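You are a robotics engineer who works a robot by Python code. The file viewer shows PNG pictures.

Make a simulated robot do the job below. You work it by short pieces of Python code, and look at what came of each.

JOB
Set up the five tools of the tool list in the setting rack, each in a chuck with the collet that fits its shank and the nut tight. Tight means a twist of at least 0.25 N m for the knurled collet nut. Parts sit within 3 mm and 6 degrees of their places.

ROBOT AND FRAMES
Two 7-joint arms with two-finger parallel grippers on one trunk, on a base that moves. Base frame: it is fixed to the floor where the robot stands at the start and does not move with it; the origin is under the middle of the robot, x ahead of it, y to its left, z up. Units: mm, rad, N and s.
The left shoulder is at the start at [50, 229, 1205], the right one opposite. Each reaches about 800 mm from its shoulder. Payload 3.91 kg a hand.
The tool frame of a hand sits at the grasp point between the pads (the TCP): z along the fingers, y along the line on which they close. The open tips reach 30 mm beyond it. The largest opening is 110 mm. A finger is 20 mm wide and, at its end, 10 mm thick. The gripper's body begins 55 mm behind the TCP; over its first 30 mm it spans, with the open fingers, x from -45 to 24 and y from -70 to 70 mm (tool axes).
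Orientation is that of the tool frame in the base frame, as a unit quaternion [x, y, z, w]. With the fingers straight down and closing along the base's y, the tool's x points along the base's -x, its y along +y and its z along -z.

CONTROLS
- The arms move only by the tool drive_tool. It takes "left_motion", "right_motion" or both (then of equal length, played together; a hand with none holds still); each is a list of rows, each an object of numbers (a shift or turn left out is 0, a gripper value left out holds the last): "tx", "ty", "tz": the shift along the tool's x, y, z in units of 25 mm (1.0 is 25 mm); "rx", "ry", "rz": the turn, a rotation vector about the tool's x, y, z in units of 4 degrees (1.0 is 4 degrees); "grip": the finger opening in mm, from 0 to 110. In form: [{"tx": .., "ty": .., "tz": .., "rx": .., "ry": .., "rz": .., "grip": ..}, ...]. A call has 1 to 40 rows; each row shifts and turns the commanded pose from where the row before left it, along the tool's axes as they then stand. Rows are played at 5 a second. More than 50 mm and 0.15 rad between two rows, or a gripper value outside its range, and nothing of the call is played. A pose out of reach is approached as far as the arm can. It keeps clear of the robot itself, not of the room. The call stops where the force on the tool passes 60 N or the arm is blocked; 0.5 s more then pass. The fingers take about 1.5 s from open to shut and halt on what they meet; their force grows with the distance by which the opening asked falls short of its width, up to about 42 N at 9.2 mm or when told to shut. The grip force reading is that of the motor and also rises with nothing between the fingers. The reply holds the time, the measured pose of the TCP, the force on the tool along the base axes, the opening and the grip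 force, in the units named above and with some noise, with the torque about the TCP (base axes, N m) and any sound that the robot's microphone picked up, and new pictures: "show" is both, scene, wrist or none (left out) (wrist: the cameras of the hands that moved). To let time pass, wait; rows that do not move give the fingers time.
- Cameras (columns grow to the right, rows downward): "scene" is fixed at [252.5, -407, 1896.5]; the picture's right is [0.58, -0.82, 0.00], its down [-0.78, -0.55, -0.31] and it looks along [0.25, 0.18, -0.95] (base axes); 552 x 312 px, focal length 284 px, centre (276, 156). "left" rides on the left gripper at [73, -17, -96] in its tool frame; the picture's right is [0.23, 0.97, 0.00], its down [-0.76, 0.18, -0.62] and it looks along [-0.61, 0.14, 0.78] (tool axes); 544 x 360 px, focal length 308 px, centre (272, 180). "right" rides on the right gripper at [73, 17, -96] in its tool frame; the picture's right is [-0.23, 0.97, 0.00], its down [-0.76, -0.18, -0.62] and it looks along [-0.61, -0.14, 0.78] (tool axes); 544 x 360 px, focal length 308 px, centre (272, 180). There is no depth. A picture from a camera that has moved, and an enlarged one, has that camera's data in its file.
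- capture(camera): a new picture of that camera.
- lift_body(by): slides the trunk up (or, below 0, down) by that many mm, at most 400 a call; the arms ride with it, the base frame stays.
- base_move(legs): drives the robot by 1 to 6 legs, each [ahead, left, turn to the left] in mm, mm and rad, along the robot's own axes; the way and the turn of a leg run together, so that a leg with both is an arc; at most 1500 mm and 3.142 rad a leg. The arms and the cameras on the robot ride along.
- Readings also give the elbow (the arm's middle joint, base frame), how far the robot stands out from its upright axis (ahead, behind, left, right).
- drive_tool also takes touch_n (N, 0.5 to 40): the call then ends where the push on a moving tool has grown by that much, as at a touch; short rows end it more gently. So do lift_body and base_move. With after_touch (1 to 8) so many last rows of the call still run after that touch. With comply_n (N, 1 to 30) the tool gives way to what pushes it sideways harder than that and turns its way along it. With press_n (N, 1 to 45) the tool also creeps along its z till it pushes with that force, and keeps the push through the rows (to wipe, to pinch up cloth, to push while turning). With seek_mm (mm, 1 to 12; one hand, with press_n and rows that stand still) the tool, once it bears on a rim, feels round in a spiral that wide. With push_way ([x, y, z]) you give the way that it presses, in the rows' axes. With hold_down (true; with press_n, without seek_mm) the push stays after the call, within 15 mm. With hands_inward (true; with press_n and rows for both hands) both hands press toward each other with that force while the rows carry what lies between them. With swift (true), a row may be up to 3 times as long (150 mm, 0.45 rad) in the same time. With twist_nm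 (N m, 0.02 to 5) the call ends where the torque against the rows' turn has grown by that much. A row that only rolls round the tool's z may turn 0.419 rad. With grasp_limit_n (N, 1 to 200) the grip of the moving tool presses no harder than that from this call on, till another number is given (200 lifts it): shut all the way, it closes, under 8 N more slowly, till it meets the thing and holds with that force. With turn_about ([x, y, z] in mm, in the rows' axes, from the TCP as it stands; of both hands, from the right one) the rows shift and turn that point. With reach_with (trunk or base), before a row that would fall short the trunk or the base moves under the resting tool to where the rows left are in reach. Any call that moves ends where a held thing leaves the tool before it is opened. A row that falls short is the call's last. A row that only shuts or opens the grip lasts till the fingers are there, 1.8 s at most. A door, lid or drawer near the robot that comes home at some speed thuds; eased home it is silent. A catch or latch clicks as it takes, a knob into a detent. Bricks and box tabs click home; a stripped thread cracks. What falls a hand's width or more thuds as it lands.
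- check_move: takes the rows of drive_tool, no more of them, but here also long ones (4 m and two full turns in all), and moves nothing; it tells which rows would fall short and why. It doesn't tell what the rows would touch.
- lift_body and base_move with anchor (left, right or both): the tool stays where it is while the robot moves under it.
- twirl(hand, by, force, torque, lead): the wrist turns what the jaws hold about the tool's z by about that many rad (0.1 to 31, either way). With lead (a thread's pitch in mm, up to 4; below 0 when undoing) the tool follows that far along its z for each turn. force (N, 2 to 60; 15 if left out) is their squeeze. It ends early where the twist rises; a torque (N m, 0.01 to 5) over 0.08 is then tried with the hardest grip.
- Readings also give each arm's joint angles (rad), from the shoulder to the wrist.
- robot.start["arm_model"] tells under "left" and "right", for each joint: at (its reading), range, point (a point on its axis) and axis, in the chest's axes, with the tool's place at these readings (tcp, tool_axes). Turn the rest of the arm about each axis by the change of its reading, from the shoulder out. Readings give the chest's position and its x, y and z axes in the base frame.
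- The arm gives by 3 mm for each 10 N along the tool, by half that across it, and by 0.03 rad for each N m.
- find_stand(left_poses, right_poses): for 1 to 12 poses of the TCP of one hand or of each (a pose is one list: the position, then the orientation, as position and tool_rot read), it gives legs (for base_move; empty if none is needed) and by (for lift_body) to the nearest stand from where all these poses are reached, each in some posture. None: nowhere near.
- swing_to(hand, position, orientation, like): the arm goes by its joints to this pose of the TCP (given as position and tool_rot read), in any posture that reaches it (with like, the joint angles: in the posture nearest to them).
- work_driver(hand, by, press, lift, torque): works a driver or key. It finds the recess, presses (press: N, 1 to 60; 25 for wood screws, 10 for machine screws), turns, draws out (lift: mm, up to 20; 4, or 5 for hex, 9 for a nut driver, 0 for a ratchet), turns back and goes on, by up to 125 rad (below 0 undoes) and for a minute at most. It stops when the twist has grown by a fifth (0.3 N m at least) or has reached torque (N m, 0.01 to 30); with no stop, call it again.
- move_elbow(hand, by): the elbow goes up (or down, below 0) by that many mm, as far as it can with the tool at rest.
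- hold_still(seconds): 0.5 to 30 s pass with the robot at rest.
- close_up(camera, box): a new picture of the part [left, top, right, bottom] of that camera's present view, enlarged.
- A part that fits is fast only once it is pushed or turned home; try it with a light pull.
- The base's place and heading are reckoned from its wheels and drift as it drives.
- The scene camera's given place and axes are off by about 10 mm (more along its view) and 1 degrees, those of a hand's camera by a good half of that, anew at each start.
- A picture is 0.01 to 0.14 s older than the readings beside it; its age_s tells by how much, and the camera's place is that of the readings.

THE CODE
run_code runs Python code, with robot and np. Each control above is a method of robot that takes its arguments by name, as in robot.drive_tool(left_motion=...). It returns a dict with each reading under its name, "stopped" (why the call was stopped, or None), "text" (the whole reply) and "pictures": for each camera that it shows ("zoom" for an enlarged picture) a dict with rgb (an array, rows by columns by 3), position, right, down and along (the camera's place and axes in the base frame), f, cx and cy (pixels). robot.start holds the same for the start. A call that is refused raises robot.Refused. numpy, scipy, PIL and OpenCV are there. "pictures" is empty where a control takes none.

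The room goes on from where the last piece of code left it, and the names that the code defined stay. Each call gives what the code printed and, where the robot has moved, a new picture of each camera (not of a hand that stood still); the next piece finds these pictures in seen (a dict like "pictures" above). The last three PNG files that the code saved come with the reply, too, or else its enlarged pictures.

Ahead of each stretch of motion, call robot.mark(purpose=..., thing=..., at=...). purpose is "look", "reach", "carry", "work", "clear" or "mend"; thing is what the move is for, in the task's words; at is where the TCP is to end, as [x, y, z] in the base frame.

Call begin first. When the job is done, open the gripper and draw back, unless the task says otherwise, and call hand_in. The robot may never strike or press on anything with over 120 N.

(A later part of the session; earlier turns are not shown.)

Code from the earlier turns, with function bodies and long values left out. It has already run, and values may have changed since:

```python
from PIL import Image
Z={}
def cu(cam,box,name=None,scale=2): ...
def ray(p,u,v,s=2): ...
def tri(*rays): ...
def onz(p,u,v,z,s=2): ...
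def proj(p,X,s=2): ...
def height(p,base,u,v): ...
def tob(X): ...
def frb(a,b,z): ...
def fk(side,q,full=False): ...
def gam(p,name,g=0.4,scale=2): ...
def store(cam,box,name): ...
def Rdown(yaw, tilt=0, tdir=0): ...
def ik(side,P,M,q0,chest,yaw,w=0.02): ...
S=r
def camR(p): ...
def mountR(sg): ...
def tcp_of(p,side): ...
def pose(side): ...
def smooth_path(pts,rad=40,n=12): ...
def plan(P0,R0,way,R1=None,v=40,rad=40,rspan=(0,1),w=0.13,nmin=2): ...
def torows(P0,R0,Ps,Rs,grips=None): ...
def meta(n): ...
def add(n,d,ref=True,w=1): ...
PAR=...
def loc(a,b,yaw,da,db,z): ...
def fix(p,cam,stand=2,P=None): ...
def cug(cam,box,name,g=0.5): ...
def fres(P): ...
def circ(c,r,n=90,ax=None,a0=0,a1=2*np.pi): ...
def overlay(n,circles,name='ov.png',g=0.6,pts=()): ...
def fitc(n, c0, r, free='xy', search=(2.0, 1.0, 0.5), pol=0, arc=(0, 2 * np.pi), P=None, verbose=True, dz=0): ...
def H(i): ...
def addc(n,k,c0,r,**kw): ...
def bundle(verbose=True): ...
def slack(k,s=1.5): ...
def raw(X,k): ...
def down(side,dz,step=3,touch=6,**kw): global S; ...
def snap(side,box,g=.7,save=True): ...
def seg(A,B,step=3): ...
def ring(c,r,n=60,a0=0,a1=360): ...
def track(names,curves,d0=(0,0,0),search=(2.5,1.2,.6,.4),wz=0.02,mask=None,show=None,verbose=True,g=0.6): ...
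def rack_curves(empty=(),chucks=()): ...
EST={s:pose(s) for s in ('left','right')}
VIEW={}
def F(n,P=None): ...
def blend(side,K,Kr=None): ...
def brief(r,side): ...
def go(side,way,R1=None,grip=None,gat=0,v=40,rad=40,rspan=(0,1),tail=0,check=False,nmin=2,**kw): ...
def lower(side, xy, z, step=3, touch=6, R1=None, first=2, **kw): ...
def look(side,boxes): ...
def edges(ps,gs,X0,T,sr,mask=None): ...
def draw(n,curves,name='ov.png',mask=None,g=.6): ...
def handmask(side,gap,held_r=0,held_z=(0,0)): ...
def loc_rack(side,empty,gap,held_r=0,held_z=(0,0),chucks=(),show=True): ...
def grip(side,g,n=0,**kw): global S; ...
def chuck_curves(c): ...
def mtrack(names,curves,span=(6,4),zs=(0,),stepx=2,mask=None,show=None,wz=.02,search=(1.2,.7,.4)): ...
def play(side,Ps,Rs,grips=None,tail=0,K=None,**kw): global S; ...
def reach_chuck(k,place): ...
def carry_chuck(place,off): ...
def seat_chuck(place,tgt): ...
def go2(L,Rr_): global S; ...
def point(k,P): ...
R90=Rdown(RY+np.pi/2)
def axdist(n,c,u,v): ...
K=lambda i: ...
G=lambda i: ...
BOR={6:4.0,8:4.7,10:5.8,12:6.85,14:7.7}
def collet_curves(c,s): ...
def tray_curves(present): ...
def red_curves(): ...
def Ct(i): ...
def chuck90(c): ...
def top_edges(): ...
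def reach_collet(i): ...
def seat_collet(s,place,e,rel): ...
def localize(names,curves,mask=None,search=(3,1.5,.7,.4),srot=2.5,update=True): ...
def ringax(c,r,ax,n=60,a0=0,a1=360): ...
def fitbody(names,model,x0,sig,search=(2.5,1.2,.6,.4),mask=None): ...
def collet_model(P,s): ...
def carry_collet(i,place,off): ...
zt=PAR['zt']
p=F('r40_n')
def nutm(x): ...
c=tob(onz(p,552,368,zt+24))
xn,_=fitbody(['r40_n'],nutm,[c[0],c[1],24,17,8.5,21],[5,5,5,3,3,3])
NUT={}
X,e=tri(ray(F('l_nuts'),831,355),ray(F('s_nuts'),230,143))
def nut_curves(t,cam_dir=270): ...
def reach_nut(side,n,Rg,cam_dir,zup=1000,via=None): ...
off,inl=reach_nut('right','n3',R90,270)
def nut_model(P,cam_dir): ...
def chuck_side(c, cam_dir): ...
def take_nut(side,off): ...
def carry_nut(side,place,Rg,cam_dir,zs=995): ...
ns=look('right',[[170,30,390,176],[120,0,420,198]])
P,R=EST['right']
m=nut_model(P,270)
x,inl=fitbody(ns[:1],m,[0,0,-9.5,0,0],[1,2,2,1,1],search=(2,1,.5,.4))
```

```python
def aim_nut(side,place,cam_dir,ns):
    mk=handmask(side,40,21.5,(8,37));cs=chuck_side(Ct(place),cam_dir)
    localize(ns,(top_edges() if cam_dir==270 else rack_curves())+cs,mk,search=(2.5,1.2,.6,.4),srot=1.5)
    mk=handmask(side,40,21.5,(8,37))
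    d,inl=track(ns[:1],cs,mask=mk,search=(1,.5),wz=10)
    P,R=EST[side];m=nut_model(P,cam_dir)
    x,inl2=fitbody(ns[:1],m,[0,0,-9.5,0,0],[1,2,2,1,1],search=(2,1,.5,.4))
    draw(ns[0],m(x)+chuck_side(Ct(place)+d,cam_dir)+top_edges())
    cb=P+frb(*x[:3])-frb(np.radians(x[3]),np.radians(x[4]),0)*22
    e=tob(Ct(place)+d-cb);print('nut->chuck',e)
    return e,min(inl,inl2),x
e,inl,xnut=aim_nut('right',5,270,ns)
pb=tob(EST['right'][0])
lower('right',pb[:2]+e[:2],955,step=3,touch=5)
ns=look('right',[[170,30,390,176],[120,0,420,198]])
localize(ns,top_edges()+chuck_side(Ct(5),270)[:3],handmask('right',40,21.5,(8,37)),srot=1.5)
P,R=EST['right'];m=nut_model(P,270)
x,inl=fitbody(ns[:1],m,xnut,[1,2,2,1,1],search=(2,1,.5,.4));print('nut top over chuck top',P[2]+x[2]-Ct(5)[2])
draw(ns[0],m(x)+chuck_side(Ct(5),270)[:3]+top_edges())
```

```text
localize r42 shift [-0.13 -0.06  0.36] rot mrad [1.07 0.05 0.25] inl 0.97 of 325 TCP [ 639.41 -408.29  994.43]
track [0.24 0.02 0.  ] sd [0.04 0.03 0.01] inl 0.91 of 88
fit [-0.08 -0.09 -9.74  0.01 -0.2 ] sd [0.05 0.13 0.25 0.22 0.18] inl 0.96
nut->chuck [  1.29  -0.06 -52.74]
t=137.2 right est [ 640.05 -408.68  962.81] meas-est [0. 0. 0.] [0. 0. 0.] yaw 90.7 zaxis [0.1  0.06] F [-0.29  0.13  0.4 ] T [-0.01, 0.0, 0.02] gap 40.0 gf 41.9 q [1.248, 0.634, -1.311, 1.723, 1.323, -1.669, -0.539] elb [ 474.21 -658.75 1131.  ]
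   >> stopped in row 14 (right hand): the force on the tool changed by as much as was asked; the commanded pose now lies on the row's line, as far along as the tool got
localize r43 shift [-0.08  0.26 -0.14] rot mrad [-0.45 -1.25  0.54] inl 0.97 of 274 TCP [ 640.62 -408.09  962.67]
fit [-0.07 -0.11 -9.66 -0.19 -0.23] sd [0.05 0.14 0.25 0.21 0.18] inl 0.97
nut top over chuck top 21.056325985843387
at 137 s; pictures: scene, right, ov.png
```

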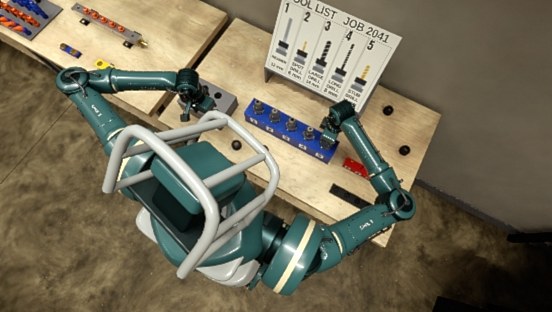

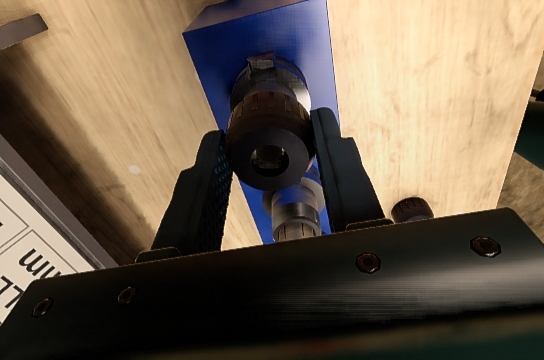

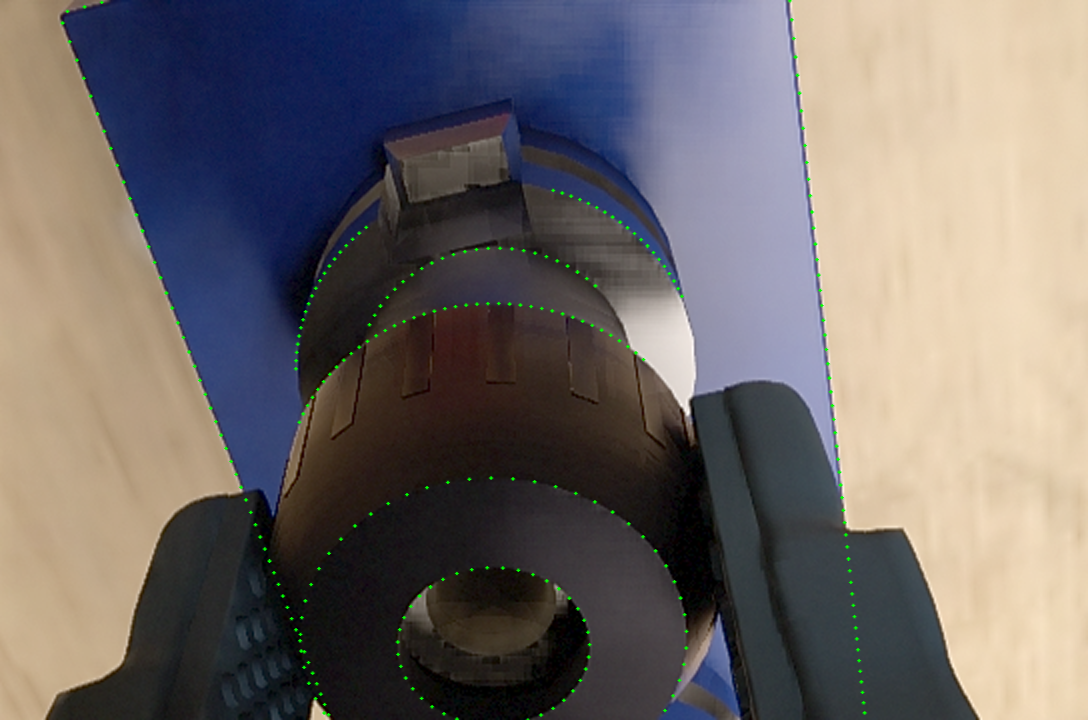

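```python
def twirl(side,**kw):
    global S
    S=robot.twirl(hand=side,**kw);EST[side]=pose(side);brief(S,side)
    print('   ',[l for l in S['text'].split('\n') if 'roll' in l or 'twirl' in l or 'turn' in l],[k for k in S if not k.startswith(('left','right'))])
    return S
robot.mark(purpose='work',thing='collet nut',at=list(EST['right'][0]))
twirl('right',by=6.28,force=15,torque=0.07,lead=1.5)
ns=look('right',[[170,30,390,176],[120,0,420,198]])
gam(Z[ns[1]],'g1.png',.6)
```

```text
t=158.1 right est [ 641.84 -408.99  961.68] meas-est [0. 0. 0.] [0. 0. 0.] yaw -89.4 zaxis [-0.14 -0.11] F [-0.37 -0.34  0.1 ] T [0.01, -0.02, 0.02] gap 61.5 gf 0.1 q [0.881, 0.449, -0.796, 1.716, 0.962, -2.009, 2.442] elb [ 454.43 -611.11 1033.9 ]
   >> fingers rolled: 6.283 / strokes: 3
    ['fingers rolled: 6.283'] ['stopped', 'text', 'clock', 'trunk travel left (down, up)', 'robot x, y, heading', 'stands out', 'chest position', 'chest axes', 'stops so far', 'fingers rolled', 'strokes', 'pictures']
at 158 s; pictures: scene, right, g1.png
```

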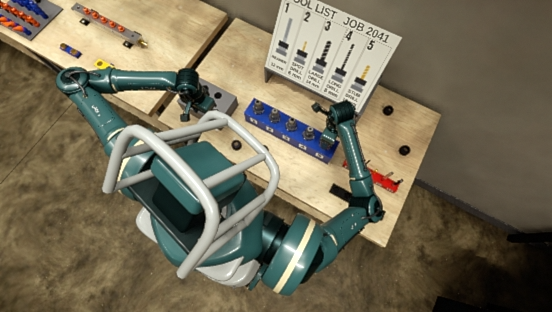

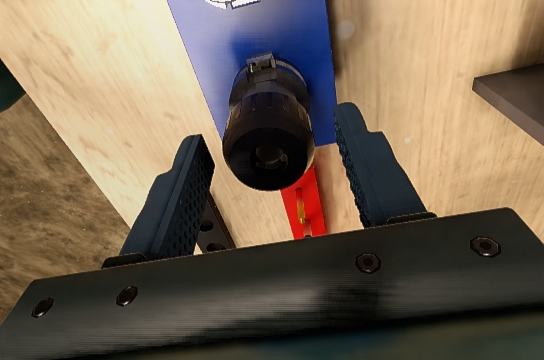

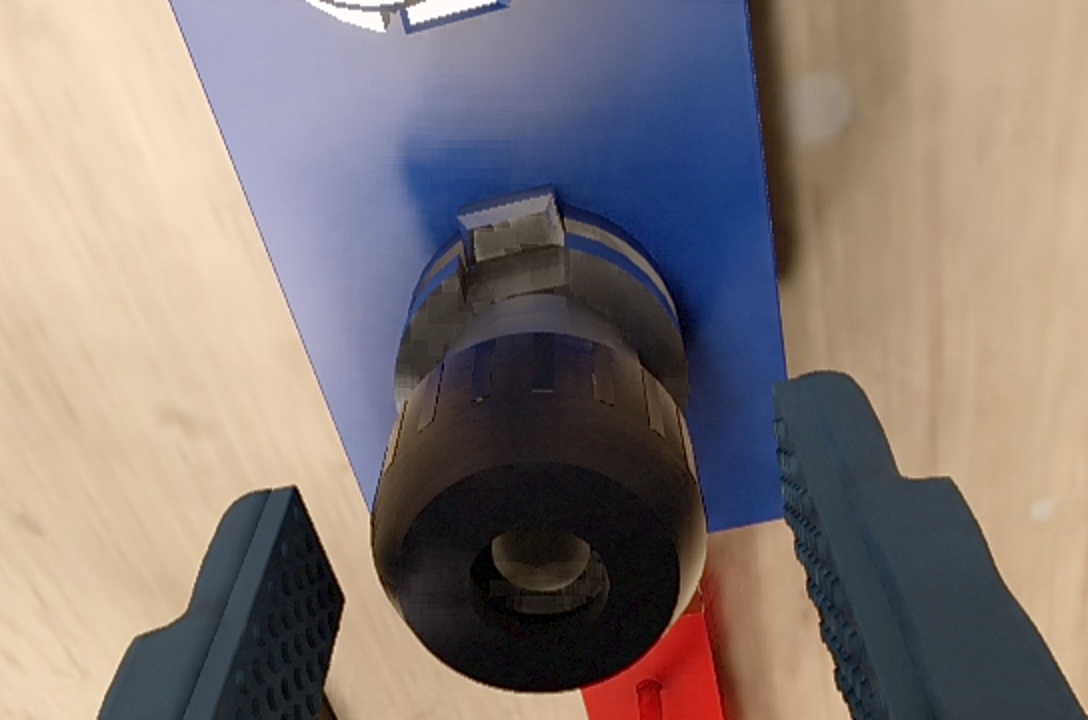

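```python
def chuck_side(c,cam_dir):
    if cam_dir in (90,270): return [ring(c-[0,0,31],23,20,cam_dir-75,cam_dir-25),ring(c-[0,0,31],23,20,cam_dir+25,cam_dir+75),ring(c-[0,0,31],16,24,cam_dir-55,cam_dir+55),ring(c,15,24,cam_dir-35,cam_dir+35)]
    return [ring(c-[0,0,31],23,20,120,180),ring(c-[0,0,31],23,20,180,240),ring(c-[0,0,31],16,24,130,230),ring(c,15,24,145,215)]
def nut_state(side,place,cam_dir,gap,ns,h0=19,name='ov.png'):
    P,R=EST[side];dz=P[2]-Ct(place)[2]-h0
    mk=handmask(side,gap,21.5,(dz-1,dz+27));cs=chuck_side(Ct(place),cam_dir)[:3]
    localize(ns,(top_edges() if cam_dir!=180 else rack_curves())+cs,mk,srot=1.5)
    m=nut_model(Ct(place),cam_dir)
    x,inl=fitbody(ns[:1],m,[0,0,h0,0,0],[.5,.3,2,1,1],search=(2,1,.5,.4))
    draw(ns[0],m(x)+cs+top_edges(),name);print('TCP-chuck',tob(EST[side][0]-Ct(place)))
    return x
x=nut_state('right',5,90,61,ns)
```

```text
localize r44 shift [-1.09 -0.11 -1.26] rot mrad [-0.13 -0.25 -0.21] inl 0.94 of 270 TCP [ 640.75 -409.1   960.41]
fit [-0.09 -0.22 19.42  0.13  0.24] sd [0.05 0.13 0.24 0.23 0.18] inl 0.94
TCP-chuck [ 0.38 -0.71 28.46]
at 158 s; pictures: ov.png
```

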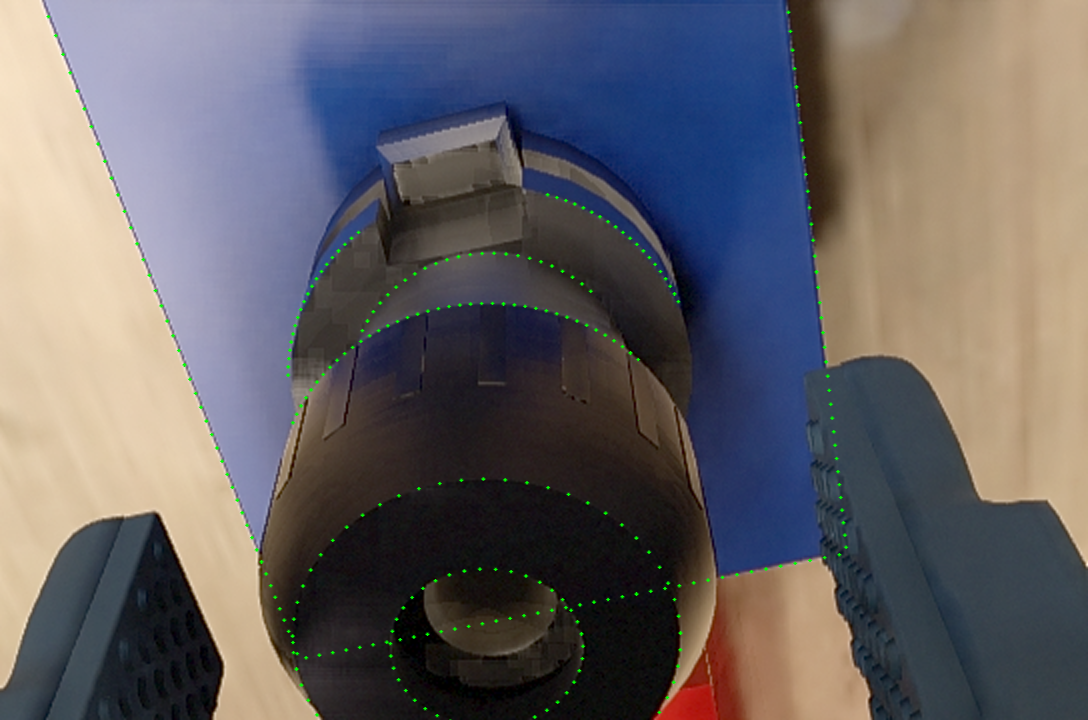

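```python
twirl('right',by=15,force=15,torque=0.06,lead=1.5)
print(S['text'])
ns=look('right',[[170,30,390,176],[120,0,420,198]])
gam(Z[ns[1]],'g1.png',.6)
```

```text
t=222.6 right est [ 641.56 -409.16  956.66] meas-est [0. 0. 0.] [0. 0. 0.] yaw -31.2 zaxis [-0.08 -0.15] F [-0.26  0.28 -0.24] T [0.0, 0.0, 0.03] gap 61.5 gf 0.0 q [0.949, 0.51, -0.915, 1.717, 1.056, -1.922, 1.48] elb [ 455.46 -626.29 1054.2 ]
   >> fingers rolled: 11.886 / strokes: 6 / stopped: the twist at the wrist rose to the torque asked for
    ['fingers rolled: 11.886'] ['stopped', 'text', 'clock', 'trunk travel left (down, up)', 'robot x, y, heading', 'stands out', 'chest position', 'chest axes', 'stops so far', 'fingers rolled', 'strokes', 'pictures']
clock: 222.6
left_position: [481.3, 68.6, 995.6]
left_tool_rot: [-0.058, 0.998, -0.001, 0.001]
left_force: [0.9, -0.5, 0.4]
left_mean force: [0.0, 0.14, -0.22]
left_ft_torque: [0.03, 0.02, 0.01]
left_finger_gap: 59.6
left_gripper_force: 0.0
left_joint angles: [1.51, 1.347, -1.587, 2.37, -1.635, 1.525, -2.1]
left_elbow: [285.9, 297.6, 1198.4]
right_position: [676.3, -343.9, 956.1]
right_tool_rot: [0.222, 0.975, -0.002, -0.001]
right_force: [-0.1, -0.7, -0.3]
right_mean force: [-0.29, 0.25, -0.24]
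right_ft_torque: [0.0, 0.0, 0.03]
right_finger_gap: 61.5
right_gripper_force: 0.0
right_joint angles: [0.949, 0.51, -0.915, 1.717, 1.056, -1.922, 1.48]
right_elbow: [513.9, -579.3, 1054.2]
trunk travel left (down, up): [-426.0, 77.0]
robot x, y, heading: [197.4, -241.2, 0.099]
stands out: [517.0, 295.0, 588.0, 439.0]
chest position: [197.7, -243.0, 1205.9]
chest axes: [[0.9953, 0.0965, 0.0], [-0.0965, 0.9953, 0.0], [0.0, 0.0, 1.0]]
stops so far: 1
fingers rolled: 11.886
strokes: 6
stopped: the twist at the wrist rose to the torque asked for
at 223 s; pictures: scene, right, g1.png
```

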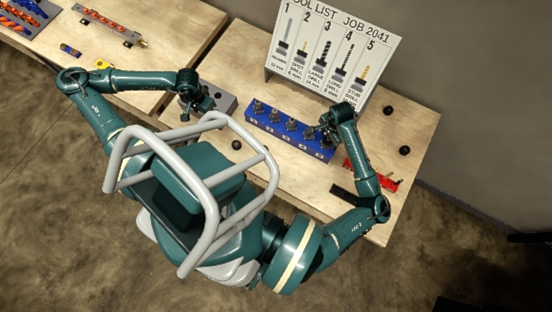

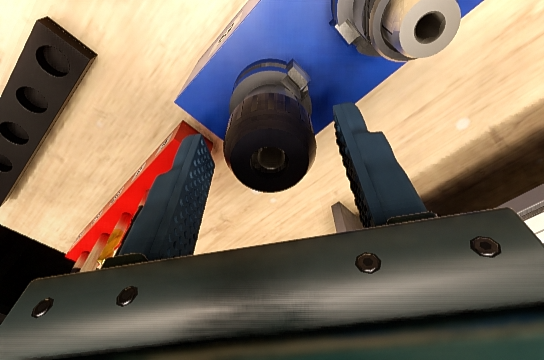

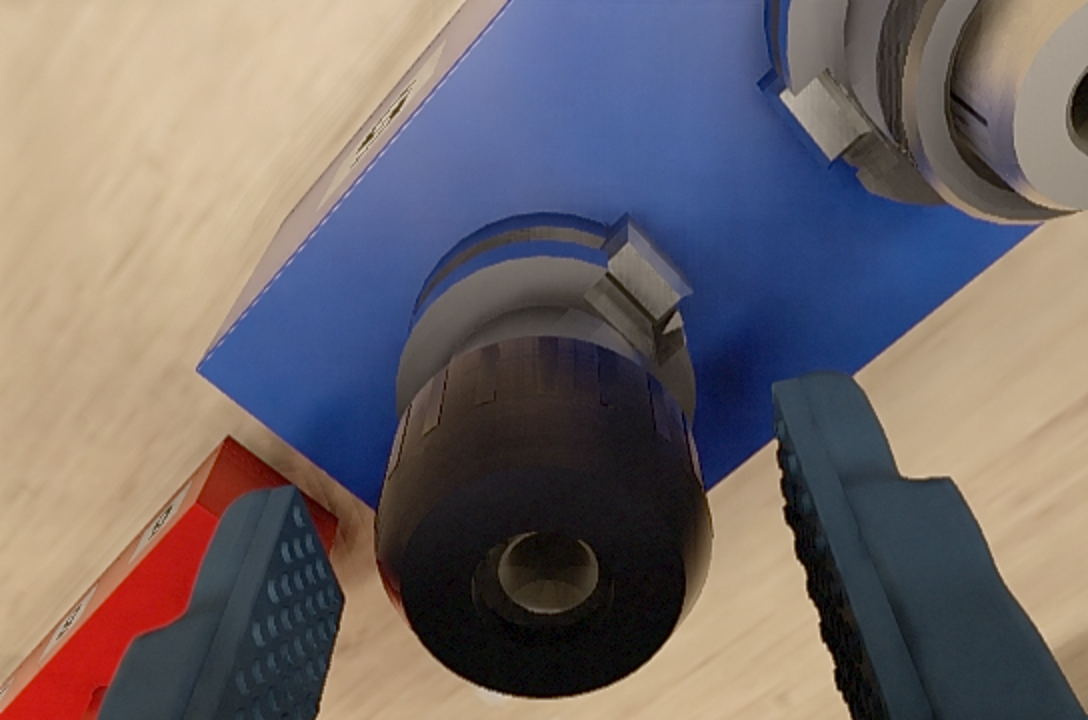

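```python
def camdir(side):
    x=tob(EST[side][1][:,0]);return np.degrees(np.arctan2(x[1],x[0]))%360
def chuck_any(c,cd):
    cs=[]
    for a in np.arange(cd-72,cd+72,12):
        m=(a+6)%180
        if abs(m-90)>28: cs.append(ring(c-[0,0,31],23,5,a,a+12))
    return cs+[ring(c-[0,0,31],16,24,cd-50,cd+50)]
def nut_state(side,place,gap,ns,h0=17,name='ov.png',bore=None):
    cd=camdir(side);P,R=EST[side];dz=P[2]-Ct(place)[2]-h0
    mk=handmask(side,gap,21.5,(dz-1,dz+27));cs=chuck_any(Ct(place),cd)
    localize(ns,top_edges()+cs,mk,srot=1.5)
    m=nut_model(Ct(place),cd)
    x,inl=fitbody(ns[:1],m,[0,0,h0,0,0],[.3,.3,2,1,1],search=(2,1,.5,.4))
    ex=[]
    if bore:
        c,_,_=fitc(ns[0],Ct(place)+[0,0,13],BOR[bore],'xy',search=(1,.5),arc=(np.radians(cd+70),np.radians(cd+290)));ex=[ring(c,BOR[bore],30)];print('bore-chuck',tob(c-Ct(place)))
    draw(ns[0],m(x)+cs+top_edges()+ex,name,g=.45);print('TCP-chuck',tob(EST[side][0]-Ct(place)))
    return x
x=nut_state('right',5,61,ns,bore=10)
```

```text
localize r45 shift [-0.96  0.35  0.41] rot mrad [-0.15 -0.05 -0.08] inl 0.97 of 287 TCP [ 640.61 -408.81  957.07]
fit [ 0.06 -0.3  16.79 -0.19  0.25] sd [0.1  0.1  0.26 0.19 0.2 ] inl 0.96
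r45_a circle [ 641.58 -408.26  944.96] r 5.97 inl 1.00
bore-chuck [ 1.2   0.13 13.  ]
TCP-chuck [ 0.23 -0.42 25.12]
at 223 s; pictures: ov.png
```

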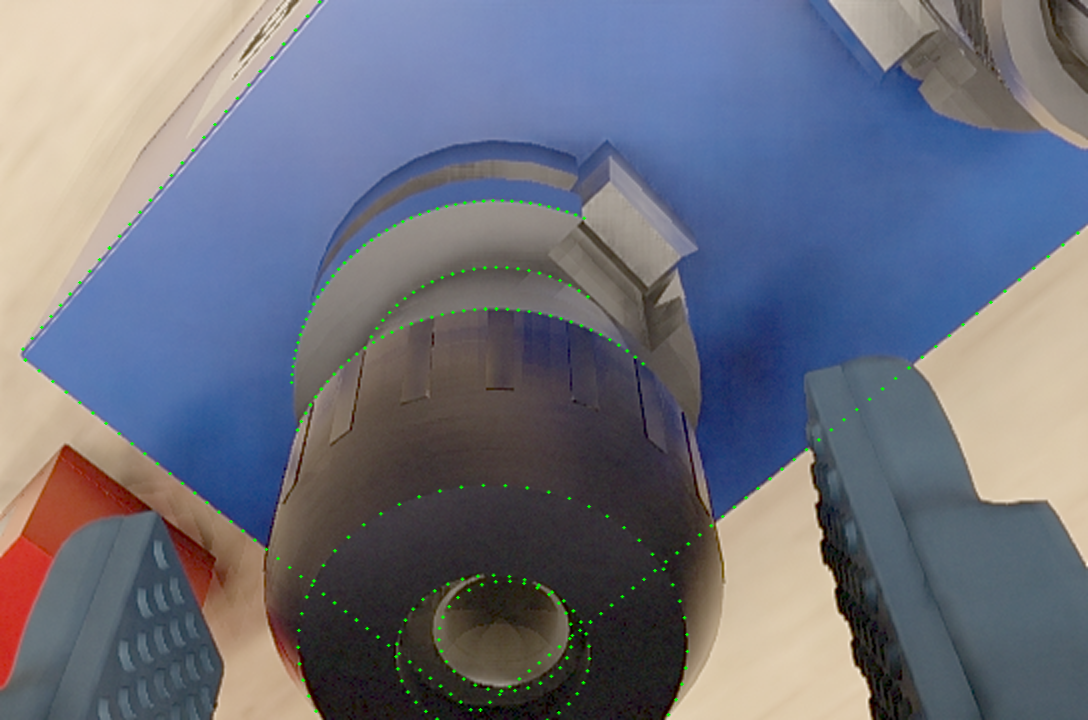

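```python
TOOL={6:(1,872.5),8:(2,936.6),10:(3,890),12:(4,930),14:(5,910.2)}
def reach_tool(s,ztip,zup=1005,side='right'):
    i,ztop=TOOL[s];g=tob(G(i));pb=tob(EST[side][0])
    robot.mark(purpose='reach',thing=NAMES[s],at=list(frb(g[0],g[1],ztip+30)))
    go(side,[(pb[0],pb[1],zup),(g[0],g[1],zup),(g[0],g[1],ztip+30)],R90,grip=s+22,gat=.2,v=38,rad=[20,22],rspan=(.1,.7),tail=1)
    ns=look(side,[[180,30,380,192],[130,0,430,198]])
    return ns
NAMES={6:'spot drill',8:'long drill',10:'stub drill',12:'reamer',14:'large drill'}
ns=reach_tool(10,865)
for n in ns: gam(Z[n],n+'.png',.7)
```

```text
t=228.9 right est [ 641.91 -618.25  895.37] meas-est [-0.12  0.74  0.3 ] [ 0.03 -0.01  0.23] yaw 90.8 zaxis [0.01 0.02] F [0.35 0.47 0.6 ] T [-0.01, -0.01, 0.01] gap 32.3 gf 0.1 q [1.079, 1.054, -1.285, 1.597, 1.33, -1.433, -1.063] elb [ 375.73 -749.95 1132.3 ]
at 229 s; pictures: scene, right, r46_a.png, r46_b.png
```

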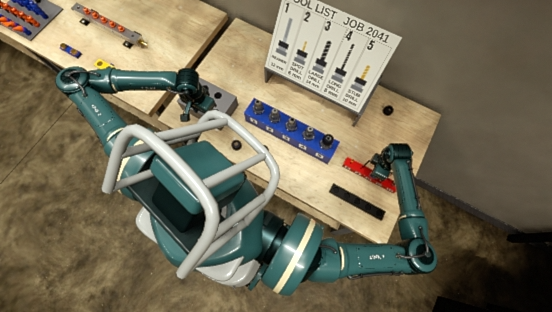

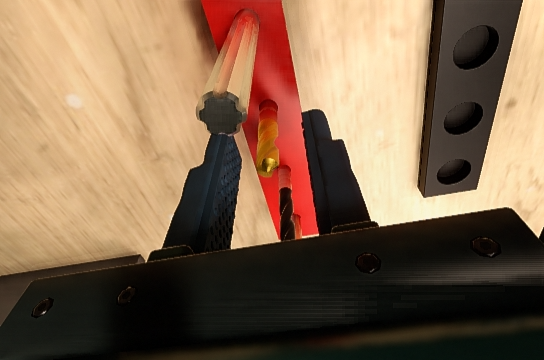

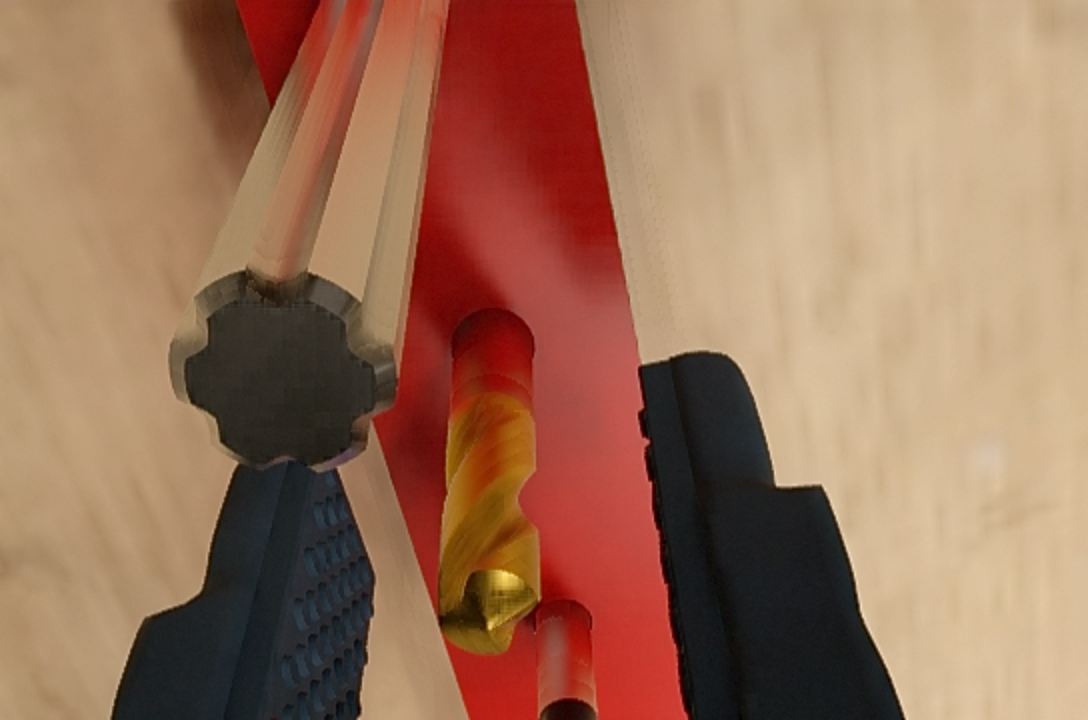

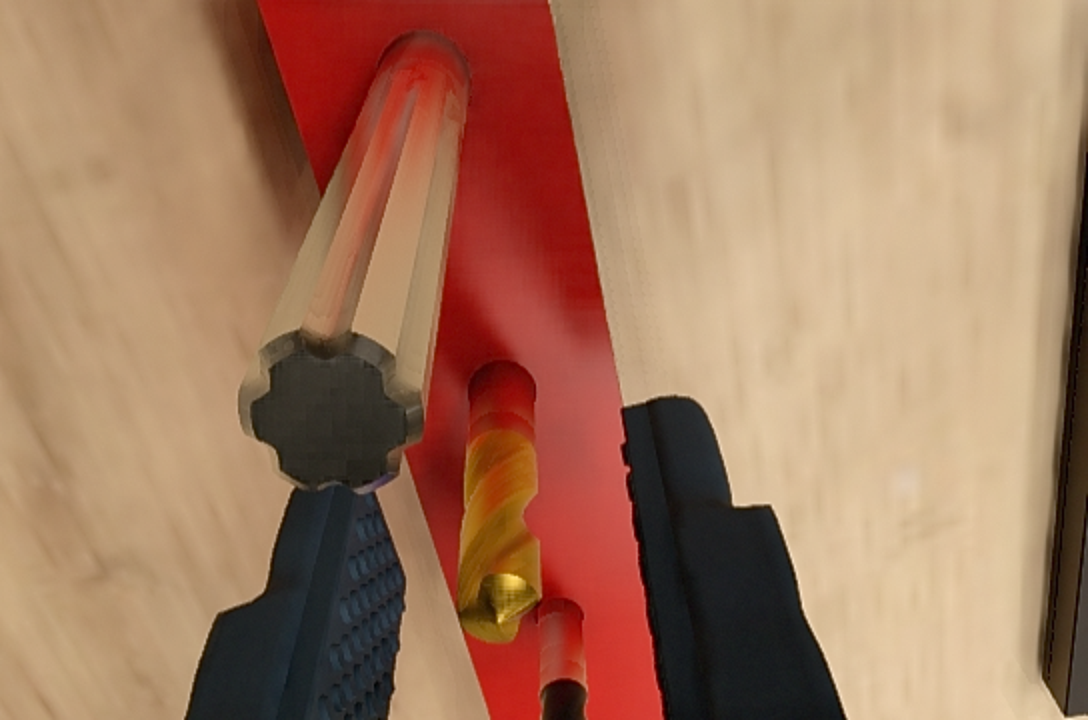

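```python
def stand_curves(gone=()):
    pt=lambda k:point(k,PAR);cs=[seg(pt('DTbl'),pt('DTbr'),2),seg(pt('DTfl'),pt('DTfr'),2),seg(pt('YTbl'),pt('YTbr')),seg(pt('YTfl'),pt('YTfr')),seg(pt('YTfl'),pt('YTbl'),2)]
    for s,(i,_) in TOOL.items():
        cs.append(ring(G(i),s/2+.4,24) if s in gone else ring(G(i),s/2+.4,16,200,340))
    return cs
def loc_stand(ns,s,gone=()):
    k_=ns[0][:-1];store('right',[380,0,544,215],k_+'c');store('right',[190,0,340,100],k_+'d')
    mk=handmask('right',s+22);cs=stand_curves(gone)
    inl=localize(ns+[k_+'c',k_+'d'],cs,mk,search=(2.5,1.2,.6,.4),srot=1.5)
    draw(ns[0],cs,'grasp.png',mask=mk);off=tob(G(TOOL[s][0])-EST['right'][0]);print('hole-TCP',off);return off,inl
off,inl=loc_stand(ns,10)
print(axdist(ns[0],G(3),492,627))
X,e=tri(ray(F(ns[0]),492,627),ray(F('r20_d'),516,638),ray(F('s_tools'),602,248));print(tob(X),e,tob(G(3)))
X,e=tri(ray(F(ns[0]),280,375),ray(F('r20_d'),25,662),ray(F('s_tools'),796,288));print(tob(X),e,tob(G(4)))
```

```text
localize r46 shift [-0.7  -0.6   0.59] rot mrad [0.26 0.01 1.76] inl 0.96 of 531 TCP [ 641.21 -618.85  895.96]
hole-TCP [  0.84  -0.31 -62.03]
(np.float64(0.36), np.float64(59.1))
[ 641.68 -618.52  892.53] [0.19 0.41 0.26] [ 642.06 -619.16  833.93]
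[ 642.2  -663.97  930.75] [0.93 1.31 0.58] [ 642.51 -664.15  833.93]
at 229 s; pictures: grasp.png
```

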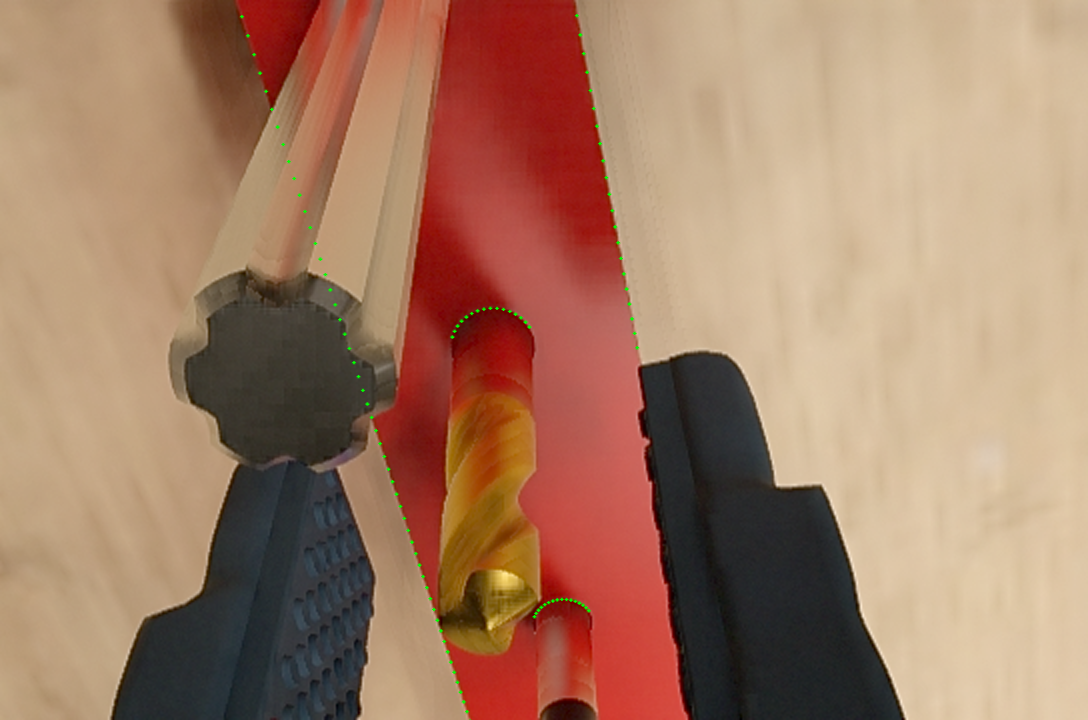

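```python
ZB=zt+5.8
def take_tool(s,off,place,side='right'):
    P,R=EST[side];dl=frb(off[0],off[1],0)
    play(side,[P+dl,P+dl],[R,R],[s+8,0],K=0,tail=3)
    pb=tob(EST[side][0]);L=pb[2]-ZB;h=H(place)
    robot.mark(purpose='carry',thing=NAMES[s],at=list(frb(h[0],h[1],910.5+L)))
    return pb,L,h
pb,L,h=take_tool(10,off,5)
go('right',[(pb[0],pb[1],966+L),(h[0],h[1],966+L),(h[0],h[1],958+L)],R90,v=35,rad=[30,8],tail=1)
ns=look('right',[[205,30,335,116],[120,0,420,198],[190,50,350,190]])
for n in ns: gam(Z[n],n+'.png',.5)
```

```text
t=230.5 right est [ 642.06 -619.16  895.96] meas-est [ 1.65  0.92 -0.2 ] [-0.05  0.04  0.05] yaw 90.9 zaxis [-0.    0.03] F [ 0.09  0.12 -0.08] T [0.0, 0.03, -0.03] gap 8.9 gf 42.2 q [1.08, 1.051, -1.283, 1.59, 1.33, -1.433, -1.066] elb [ 377.09 -748.38 1130.5 ]
t=233.7 right est [ 641.5  -408.11 1046.91] meas-est [ 0.92  0.23 -0.55] [-0.01  0.06 -0.07] yaw 90.6 zaxis [-0.04 -0.  ] F [-0.96 -0.61 -0.1 ] T [0.01, 0.0, 0.0] gap 8.9 gf 41.9 q [1.419, 0.627, -1.283, 1.723, 1.478, -1.785, -0.51] elb [ 479.21 -658.03 1174.2 ]
at 234 s; pictures: scene, right, r47_a.png, r47_b.png, r47_c.png
```

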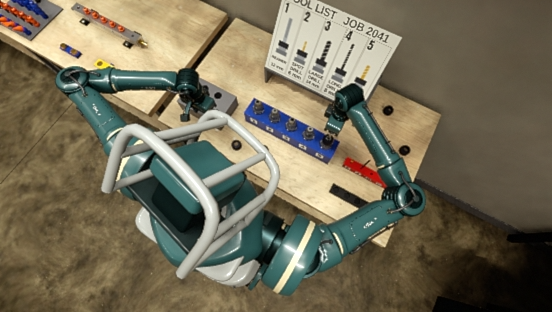

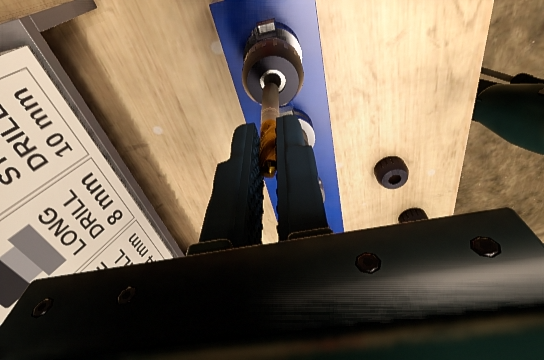

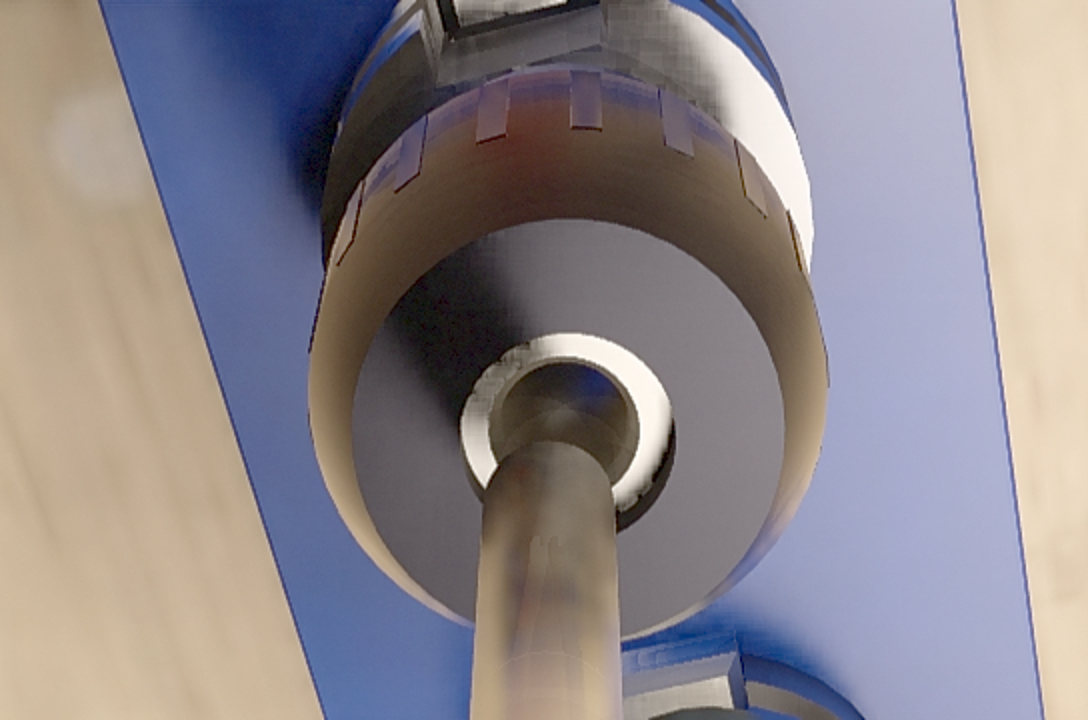

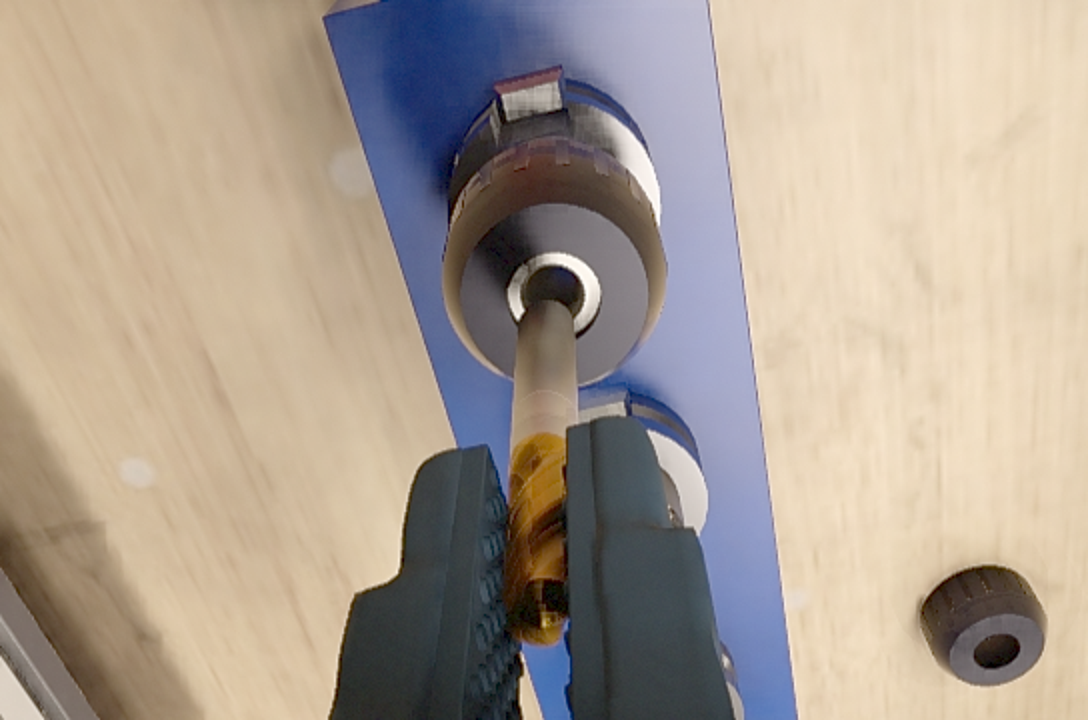

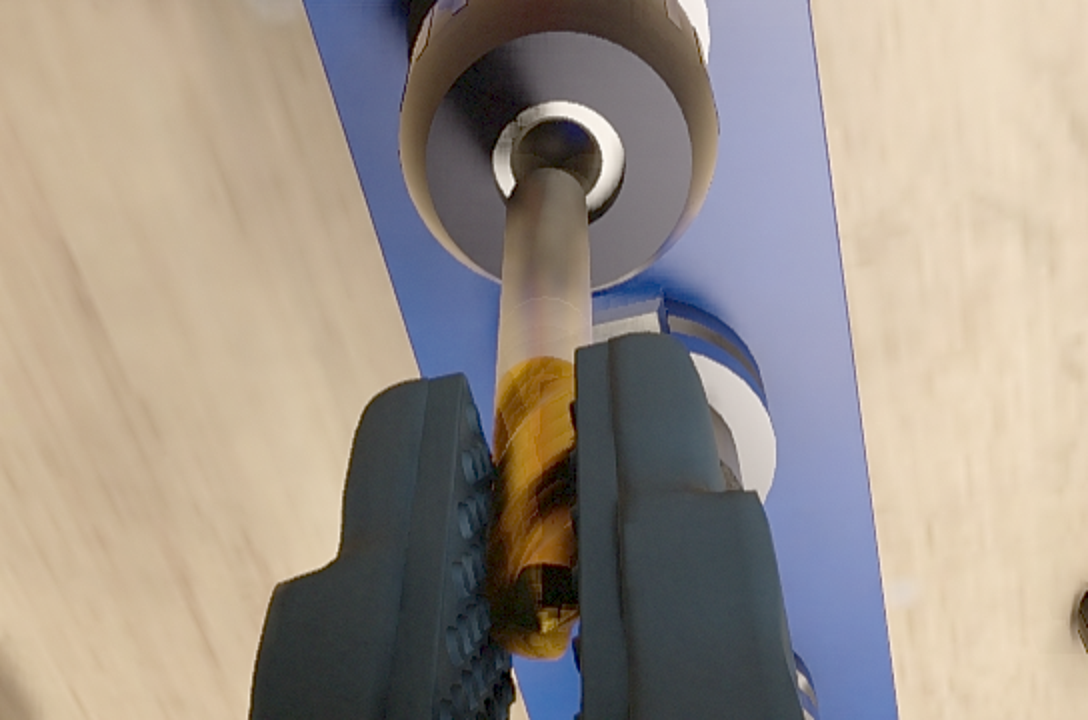

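```python
def sil(p,c0,c1,r,n=14):
    ax=(c1-c0)/np.linalg.norm(c1-c0);v=p['position']-c0;v=v-ax*(v@ax);D_=np.linalg.norm(v);v/=D_;w=np.cross(ax,v);s_=r/D_;out=[]
    t=np.linspace(0,1,n)
    for sg in (1,-1):
        o=r*(v*s_+sg*w*np.sqrt(1-s_*s_));out.append((c0+o+np.outer(t,c1-c0),np.tile(ax,(n,1))))
    return out
def tool_model(p,P,s,L,cd):
    def m(x):
        c=P+frb(x[0],x[1],-L+x[2]);ax=frb(np.radians(x[3]),np.radians(x[4]),1);ax/=np.linalg.norm(ax)
        return sil(p,c+ax*3,c+ax*32,s/2)+[ringax(c,s/2,ax,24,cd-60,cd+60)]
    return m
def nut_on(place,h=16.8,cd=270):
    t=Ct(place)+[0,0,h];return [ring(t,16.94),ring(t,8.44,30,cd-100,cd+100),ring(t-[0,0,25.8],21.02,30,cd-45,cd+45)]
def aim_tool(s,place,L,ns,h=16.8,side='right'):
    cd=camdir(side);cs=nut_on(place,h,cd)
    mk=handmask(side,s-1,s/2+1.5,(0,L+1))
    d,inl=mtrack(ns[:1],cs,span=(2,2),mask=mk,wz=1);k_=ns[0][:-2];VIEW[k_]=(EST[side][0]-d,EST[side][1]);EST[side]=VIEW[k_]
    mk=handmask(side,s-1,s/2+1.5,(0,L+1))
    localize(ns[:2],top_edges()+cs,mk,search=(2,1,.6,.4),srot=1.5)
    P,R=EST[side];mk=handmask(side,s-1,s/2+1,(0,L+1))
    c0=Ct(place)+[0,0,13];cb=[ring(c0,BOR[s],50,cd-110,cd+110)]
    d,inl=track(ns[:1],cb,search=(.9,.5,.3),wz=10,mask=mk);c=c0+d
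    m=tool_model(F(ns[0]),P,s,L,cd)
    x,inl2=fitbody(ns[:1],m,[0,0,0.7,0,0],[1,1.5,.5,1,.7],search=(1.5,.8,.4))
    draw(ns[0],m(x)+[ring(c,BOR[s],50,cd-110,cd+110)]+cs,g=.5)
    e=tob(c-P)[:2]-x[:2];print('shank->bore',e)
    return e,min(inl,inl2),x
e,inl,xt=aim_tool(10,5,L,ns)
```

```text
track [-0.79 -0.48  0.24] sd [0.03 0.05 0.15] inl 0.96 of 111
localize r47 shift [ 0.11  0.22 -0.69] rot mrad [-0.25  0.44 -0.25] inl 0.98 of 407 TCP [ 642.41 -407.42 1045.98]
track [0.45 0.44 0.  ] sd [0.03 0.04 0.02] inl 0.96 of 46
fit [-0.21  0.29  0.7   0.17 -0.06] sd [0.06 0.18 0.46 0.2  0.62] inl 1.00
shank->bore [-1.37 -0.83]
at 234 s; pictures: ov.png
```

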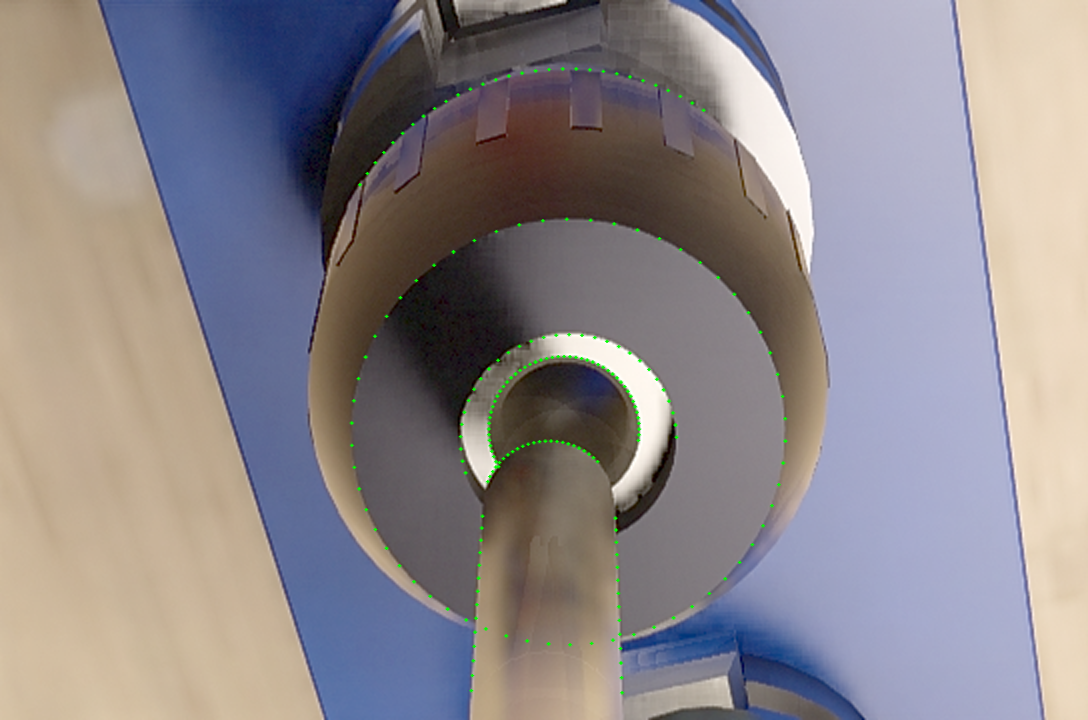

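```python
pb=tob(EST['right'][0])
lower('right',pb[:2]+e,905+L,step=3,touch=5)
ns=look('right',[[190,40,360,152],[120,0,420,198]])
mk=handmask('right',9,6.5,(0,EST['right'][0][2]-948))
localize(ns,top_edges()+nut_on(5),mk,srot=1.5)
print('tool bottom',EST['right'][0][2]-L,'below chuck top',Ct(5)[2]-(EST['right'][0][2]-L))
gam(Z[ns[0]],'g1.png',.6)
```

```text
t=237.5 right est [ 640.9  -408.31  995.09] meas-est [-0.8  -0.36  2.88] [ 0.06 -0.08 -0.13] yaw 90.5 zaxis [-0.04 -0.  ] F [ 1.59 -0.15  4.1 ] T [0.02, 0.01, -0.02] gap 8.9 gf 42.4 q [1.33, 0.639, -1.321, 1.733, 1.396, -1.702, -0.52] elb [ 479.1  -658.12 1152.9 ]
localize r48 shift [-0.12  0.16  1.69] rot mrad [ 0.11 -0.89 -1.58] inl 0.97 of 333 TCP [ 640.78 -408.15  996.79]
tool bottom 907.2031002495282 below chuck top 24.753138799587077
at 238 s; pictures: scene, right, g1.png
```

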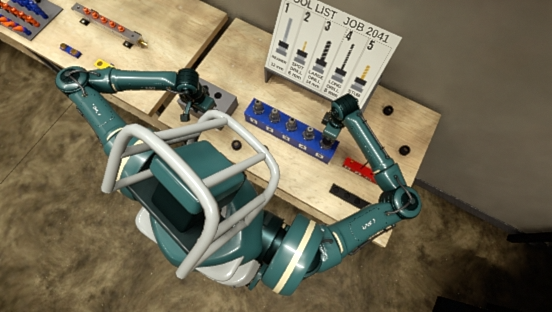

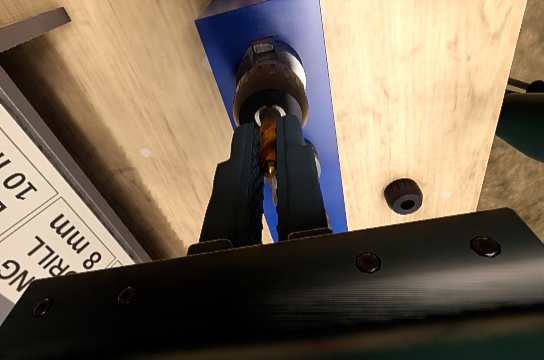

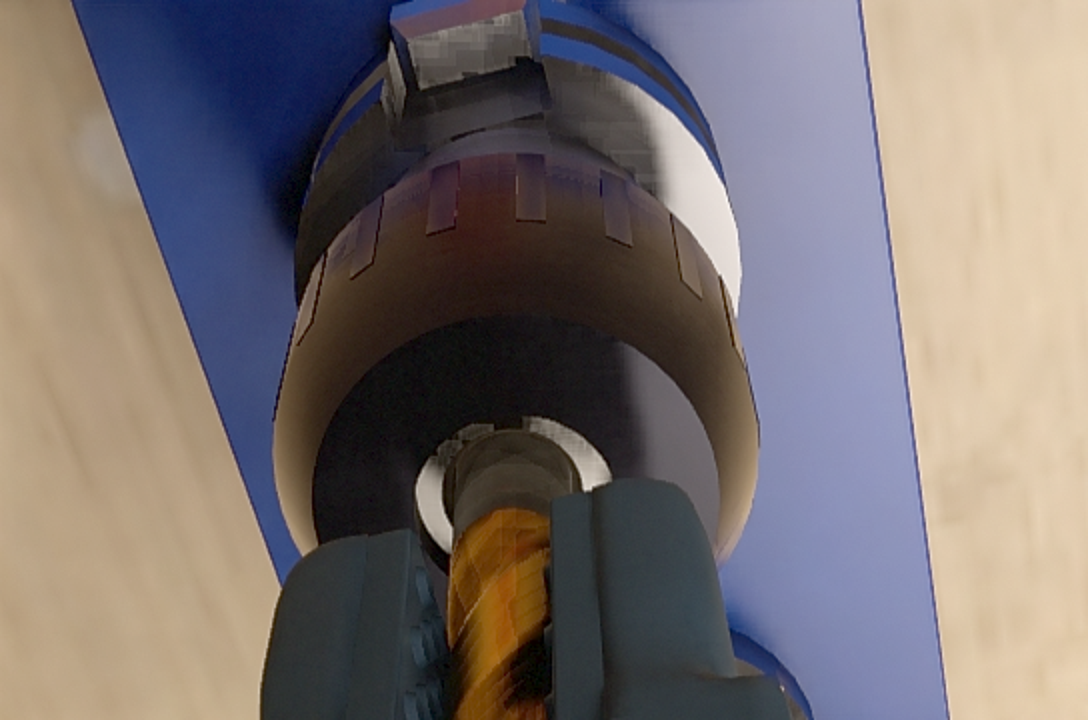

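```python
store('right',[235,95,315,190],ns[0][:-1]+'t');before=ns[0][:-1]+'t'
robot.mark(purpose='clear',thing='stub drill',at=list(EST['right'][0]))
grip('right',58)
ns=look('right',[[235,95,315,190],[120,0,420,198],[190,40,360,152]])
localize([ns[2],ns[1]],top_edges()+nut_on(5),handmask('right',58,6.5,(0,50)),srot=1.5)
a=np.hstack([(255*(Z[n]['rgb'][:,130:420]/255.)**.6).astype(np.uint8) for n in (before,ns[0])])
Image.fromarray(a).resize((a.shape[1]*2,a.shape[0]*2),Image.BICUBIC).save('g1.png')
```

```text
t=238.9 right est [ 640.78 -408.15  996.79] meas-est [-0.7  -0.49  1.02] [ 0.01  0.03 -0.02] yaw 90.4 zaxis [ 0.01 -0.  ] F [-0.17  0.14  0.02] T [0.0, -0.02, 0.02] gap 57.5 gf 0.0 q [1.33, 0.639, -1.321, 1.733, 1.398, -1.703, -0.518] elb [ 479.1  -658.12 1152.9 ]
localize r49 shift [-0.09 -0.09  0.15] rot mrad [-0.21  0.44 -0.53] inl 0.98 of 424 TCP [ 640.68 -408.23  996.94]
at 239 s; pictures: scene, right, g1.png
```

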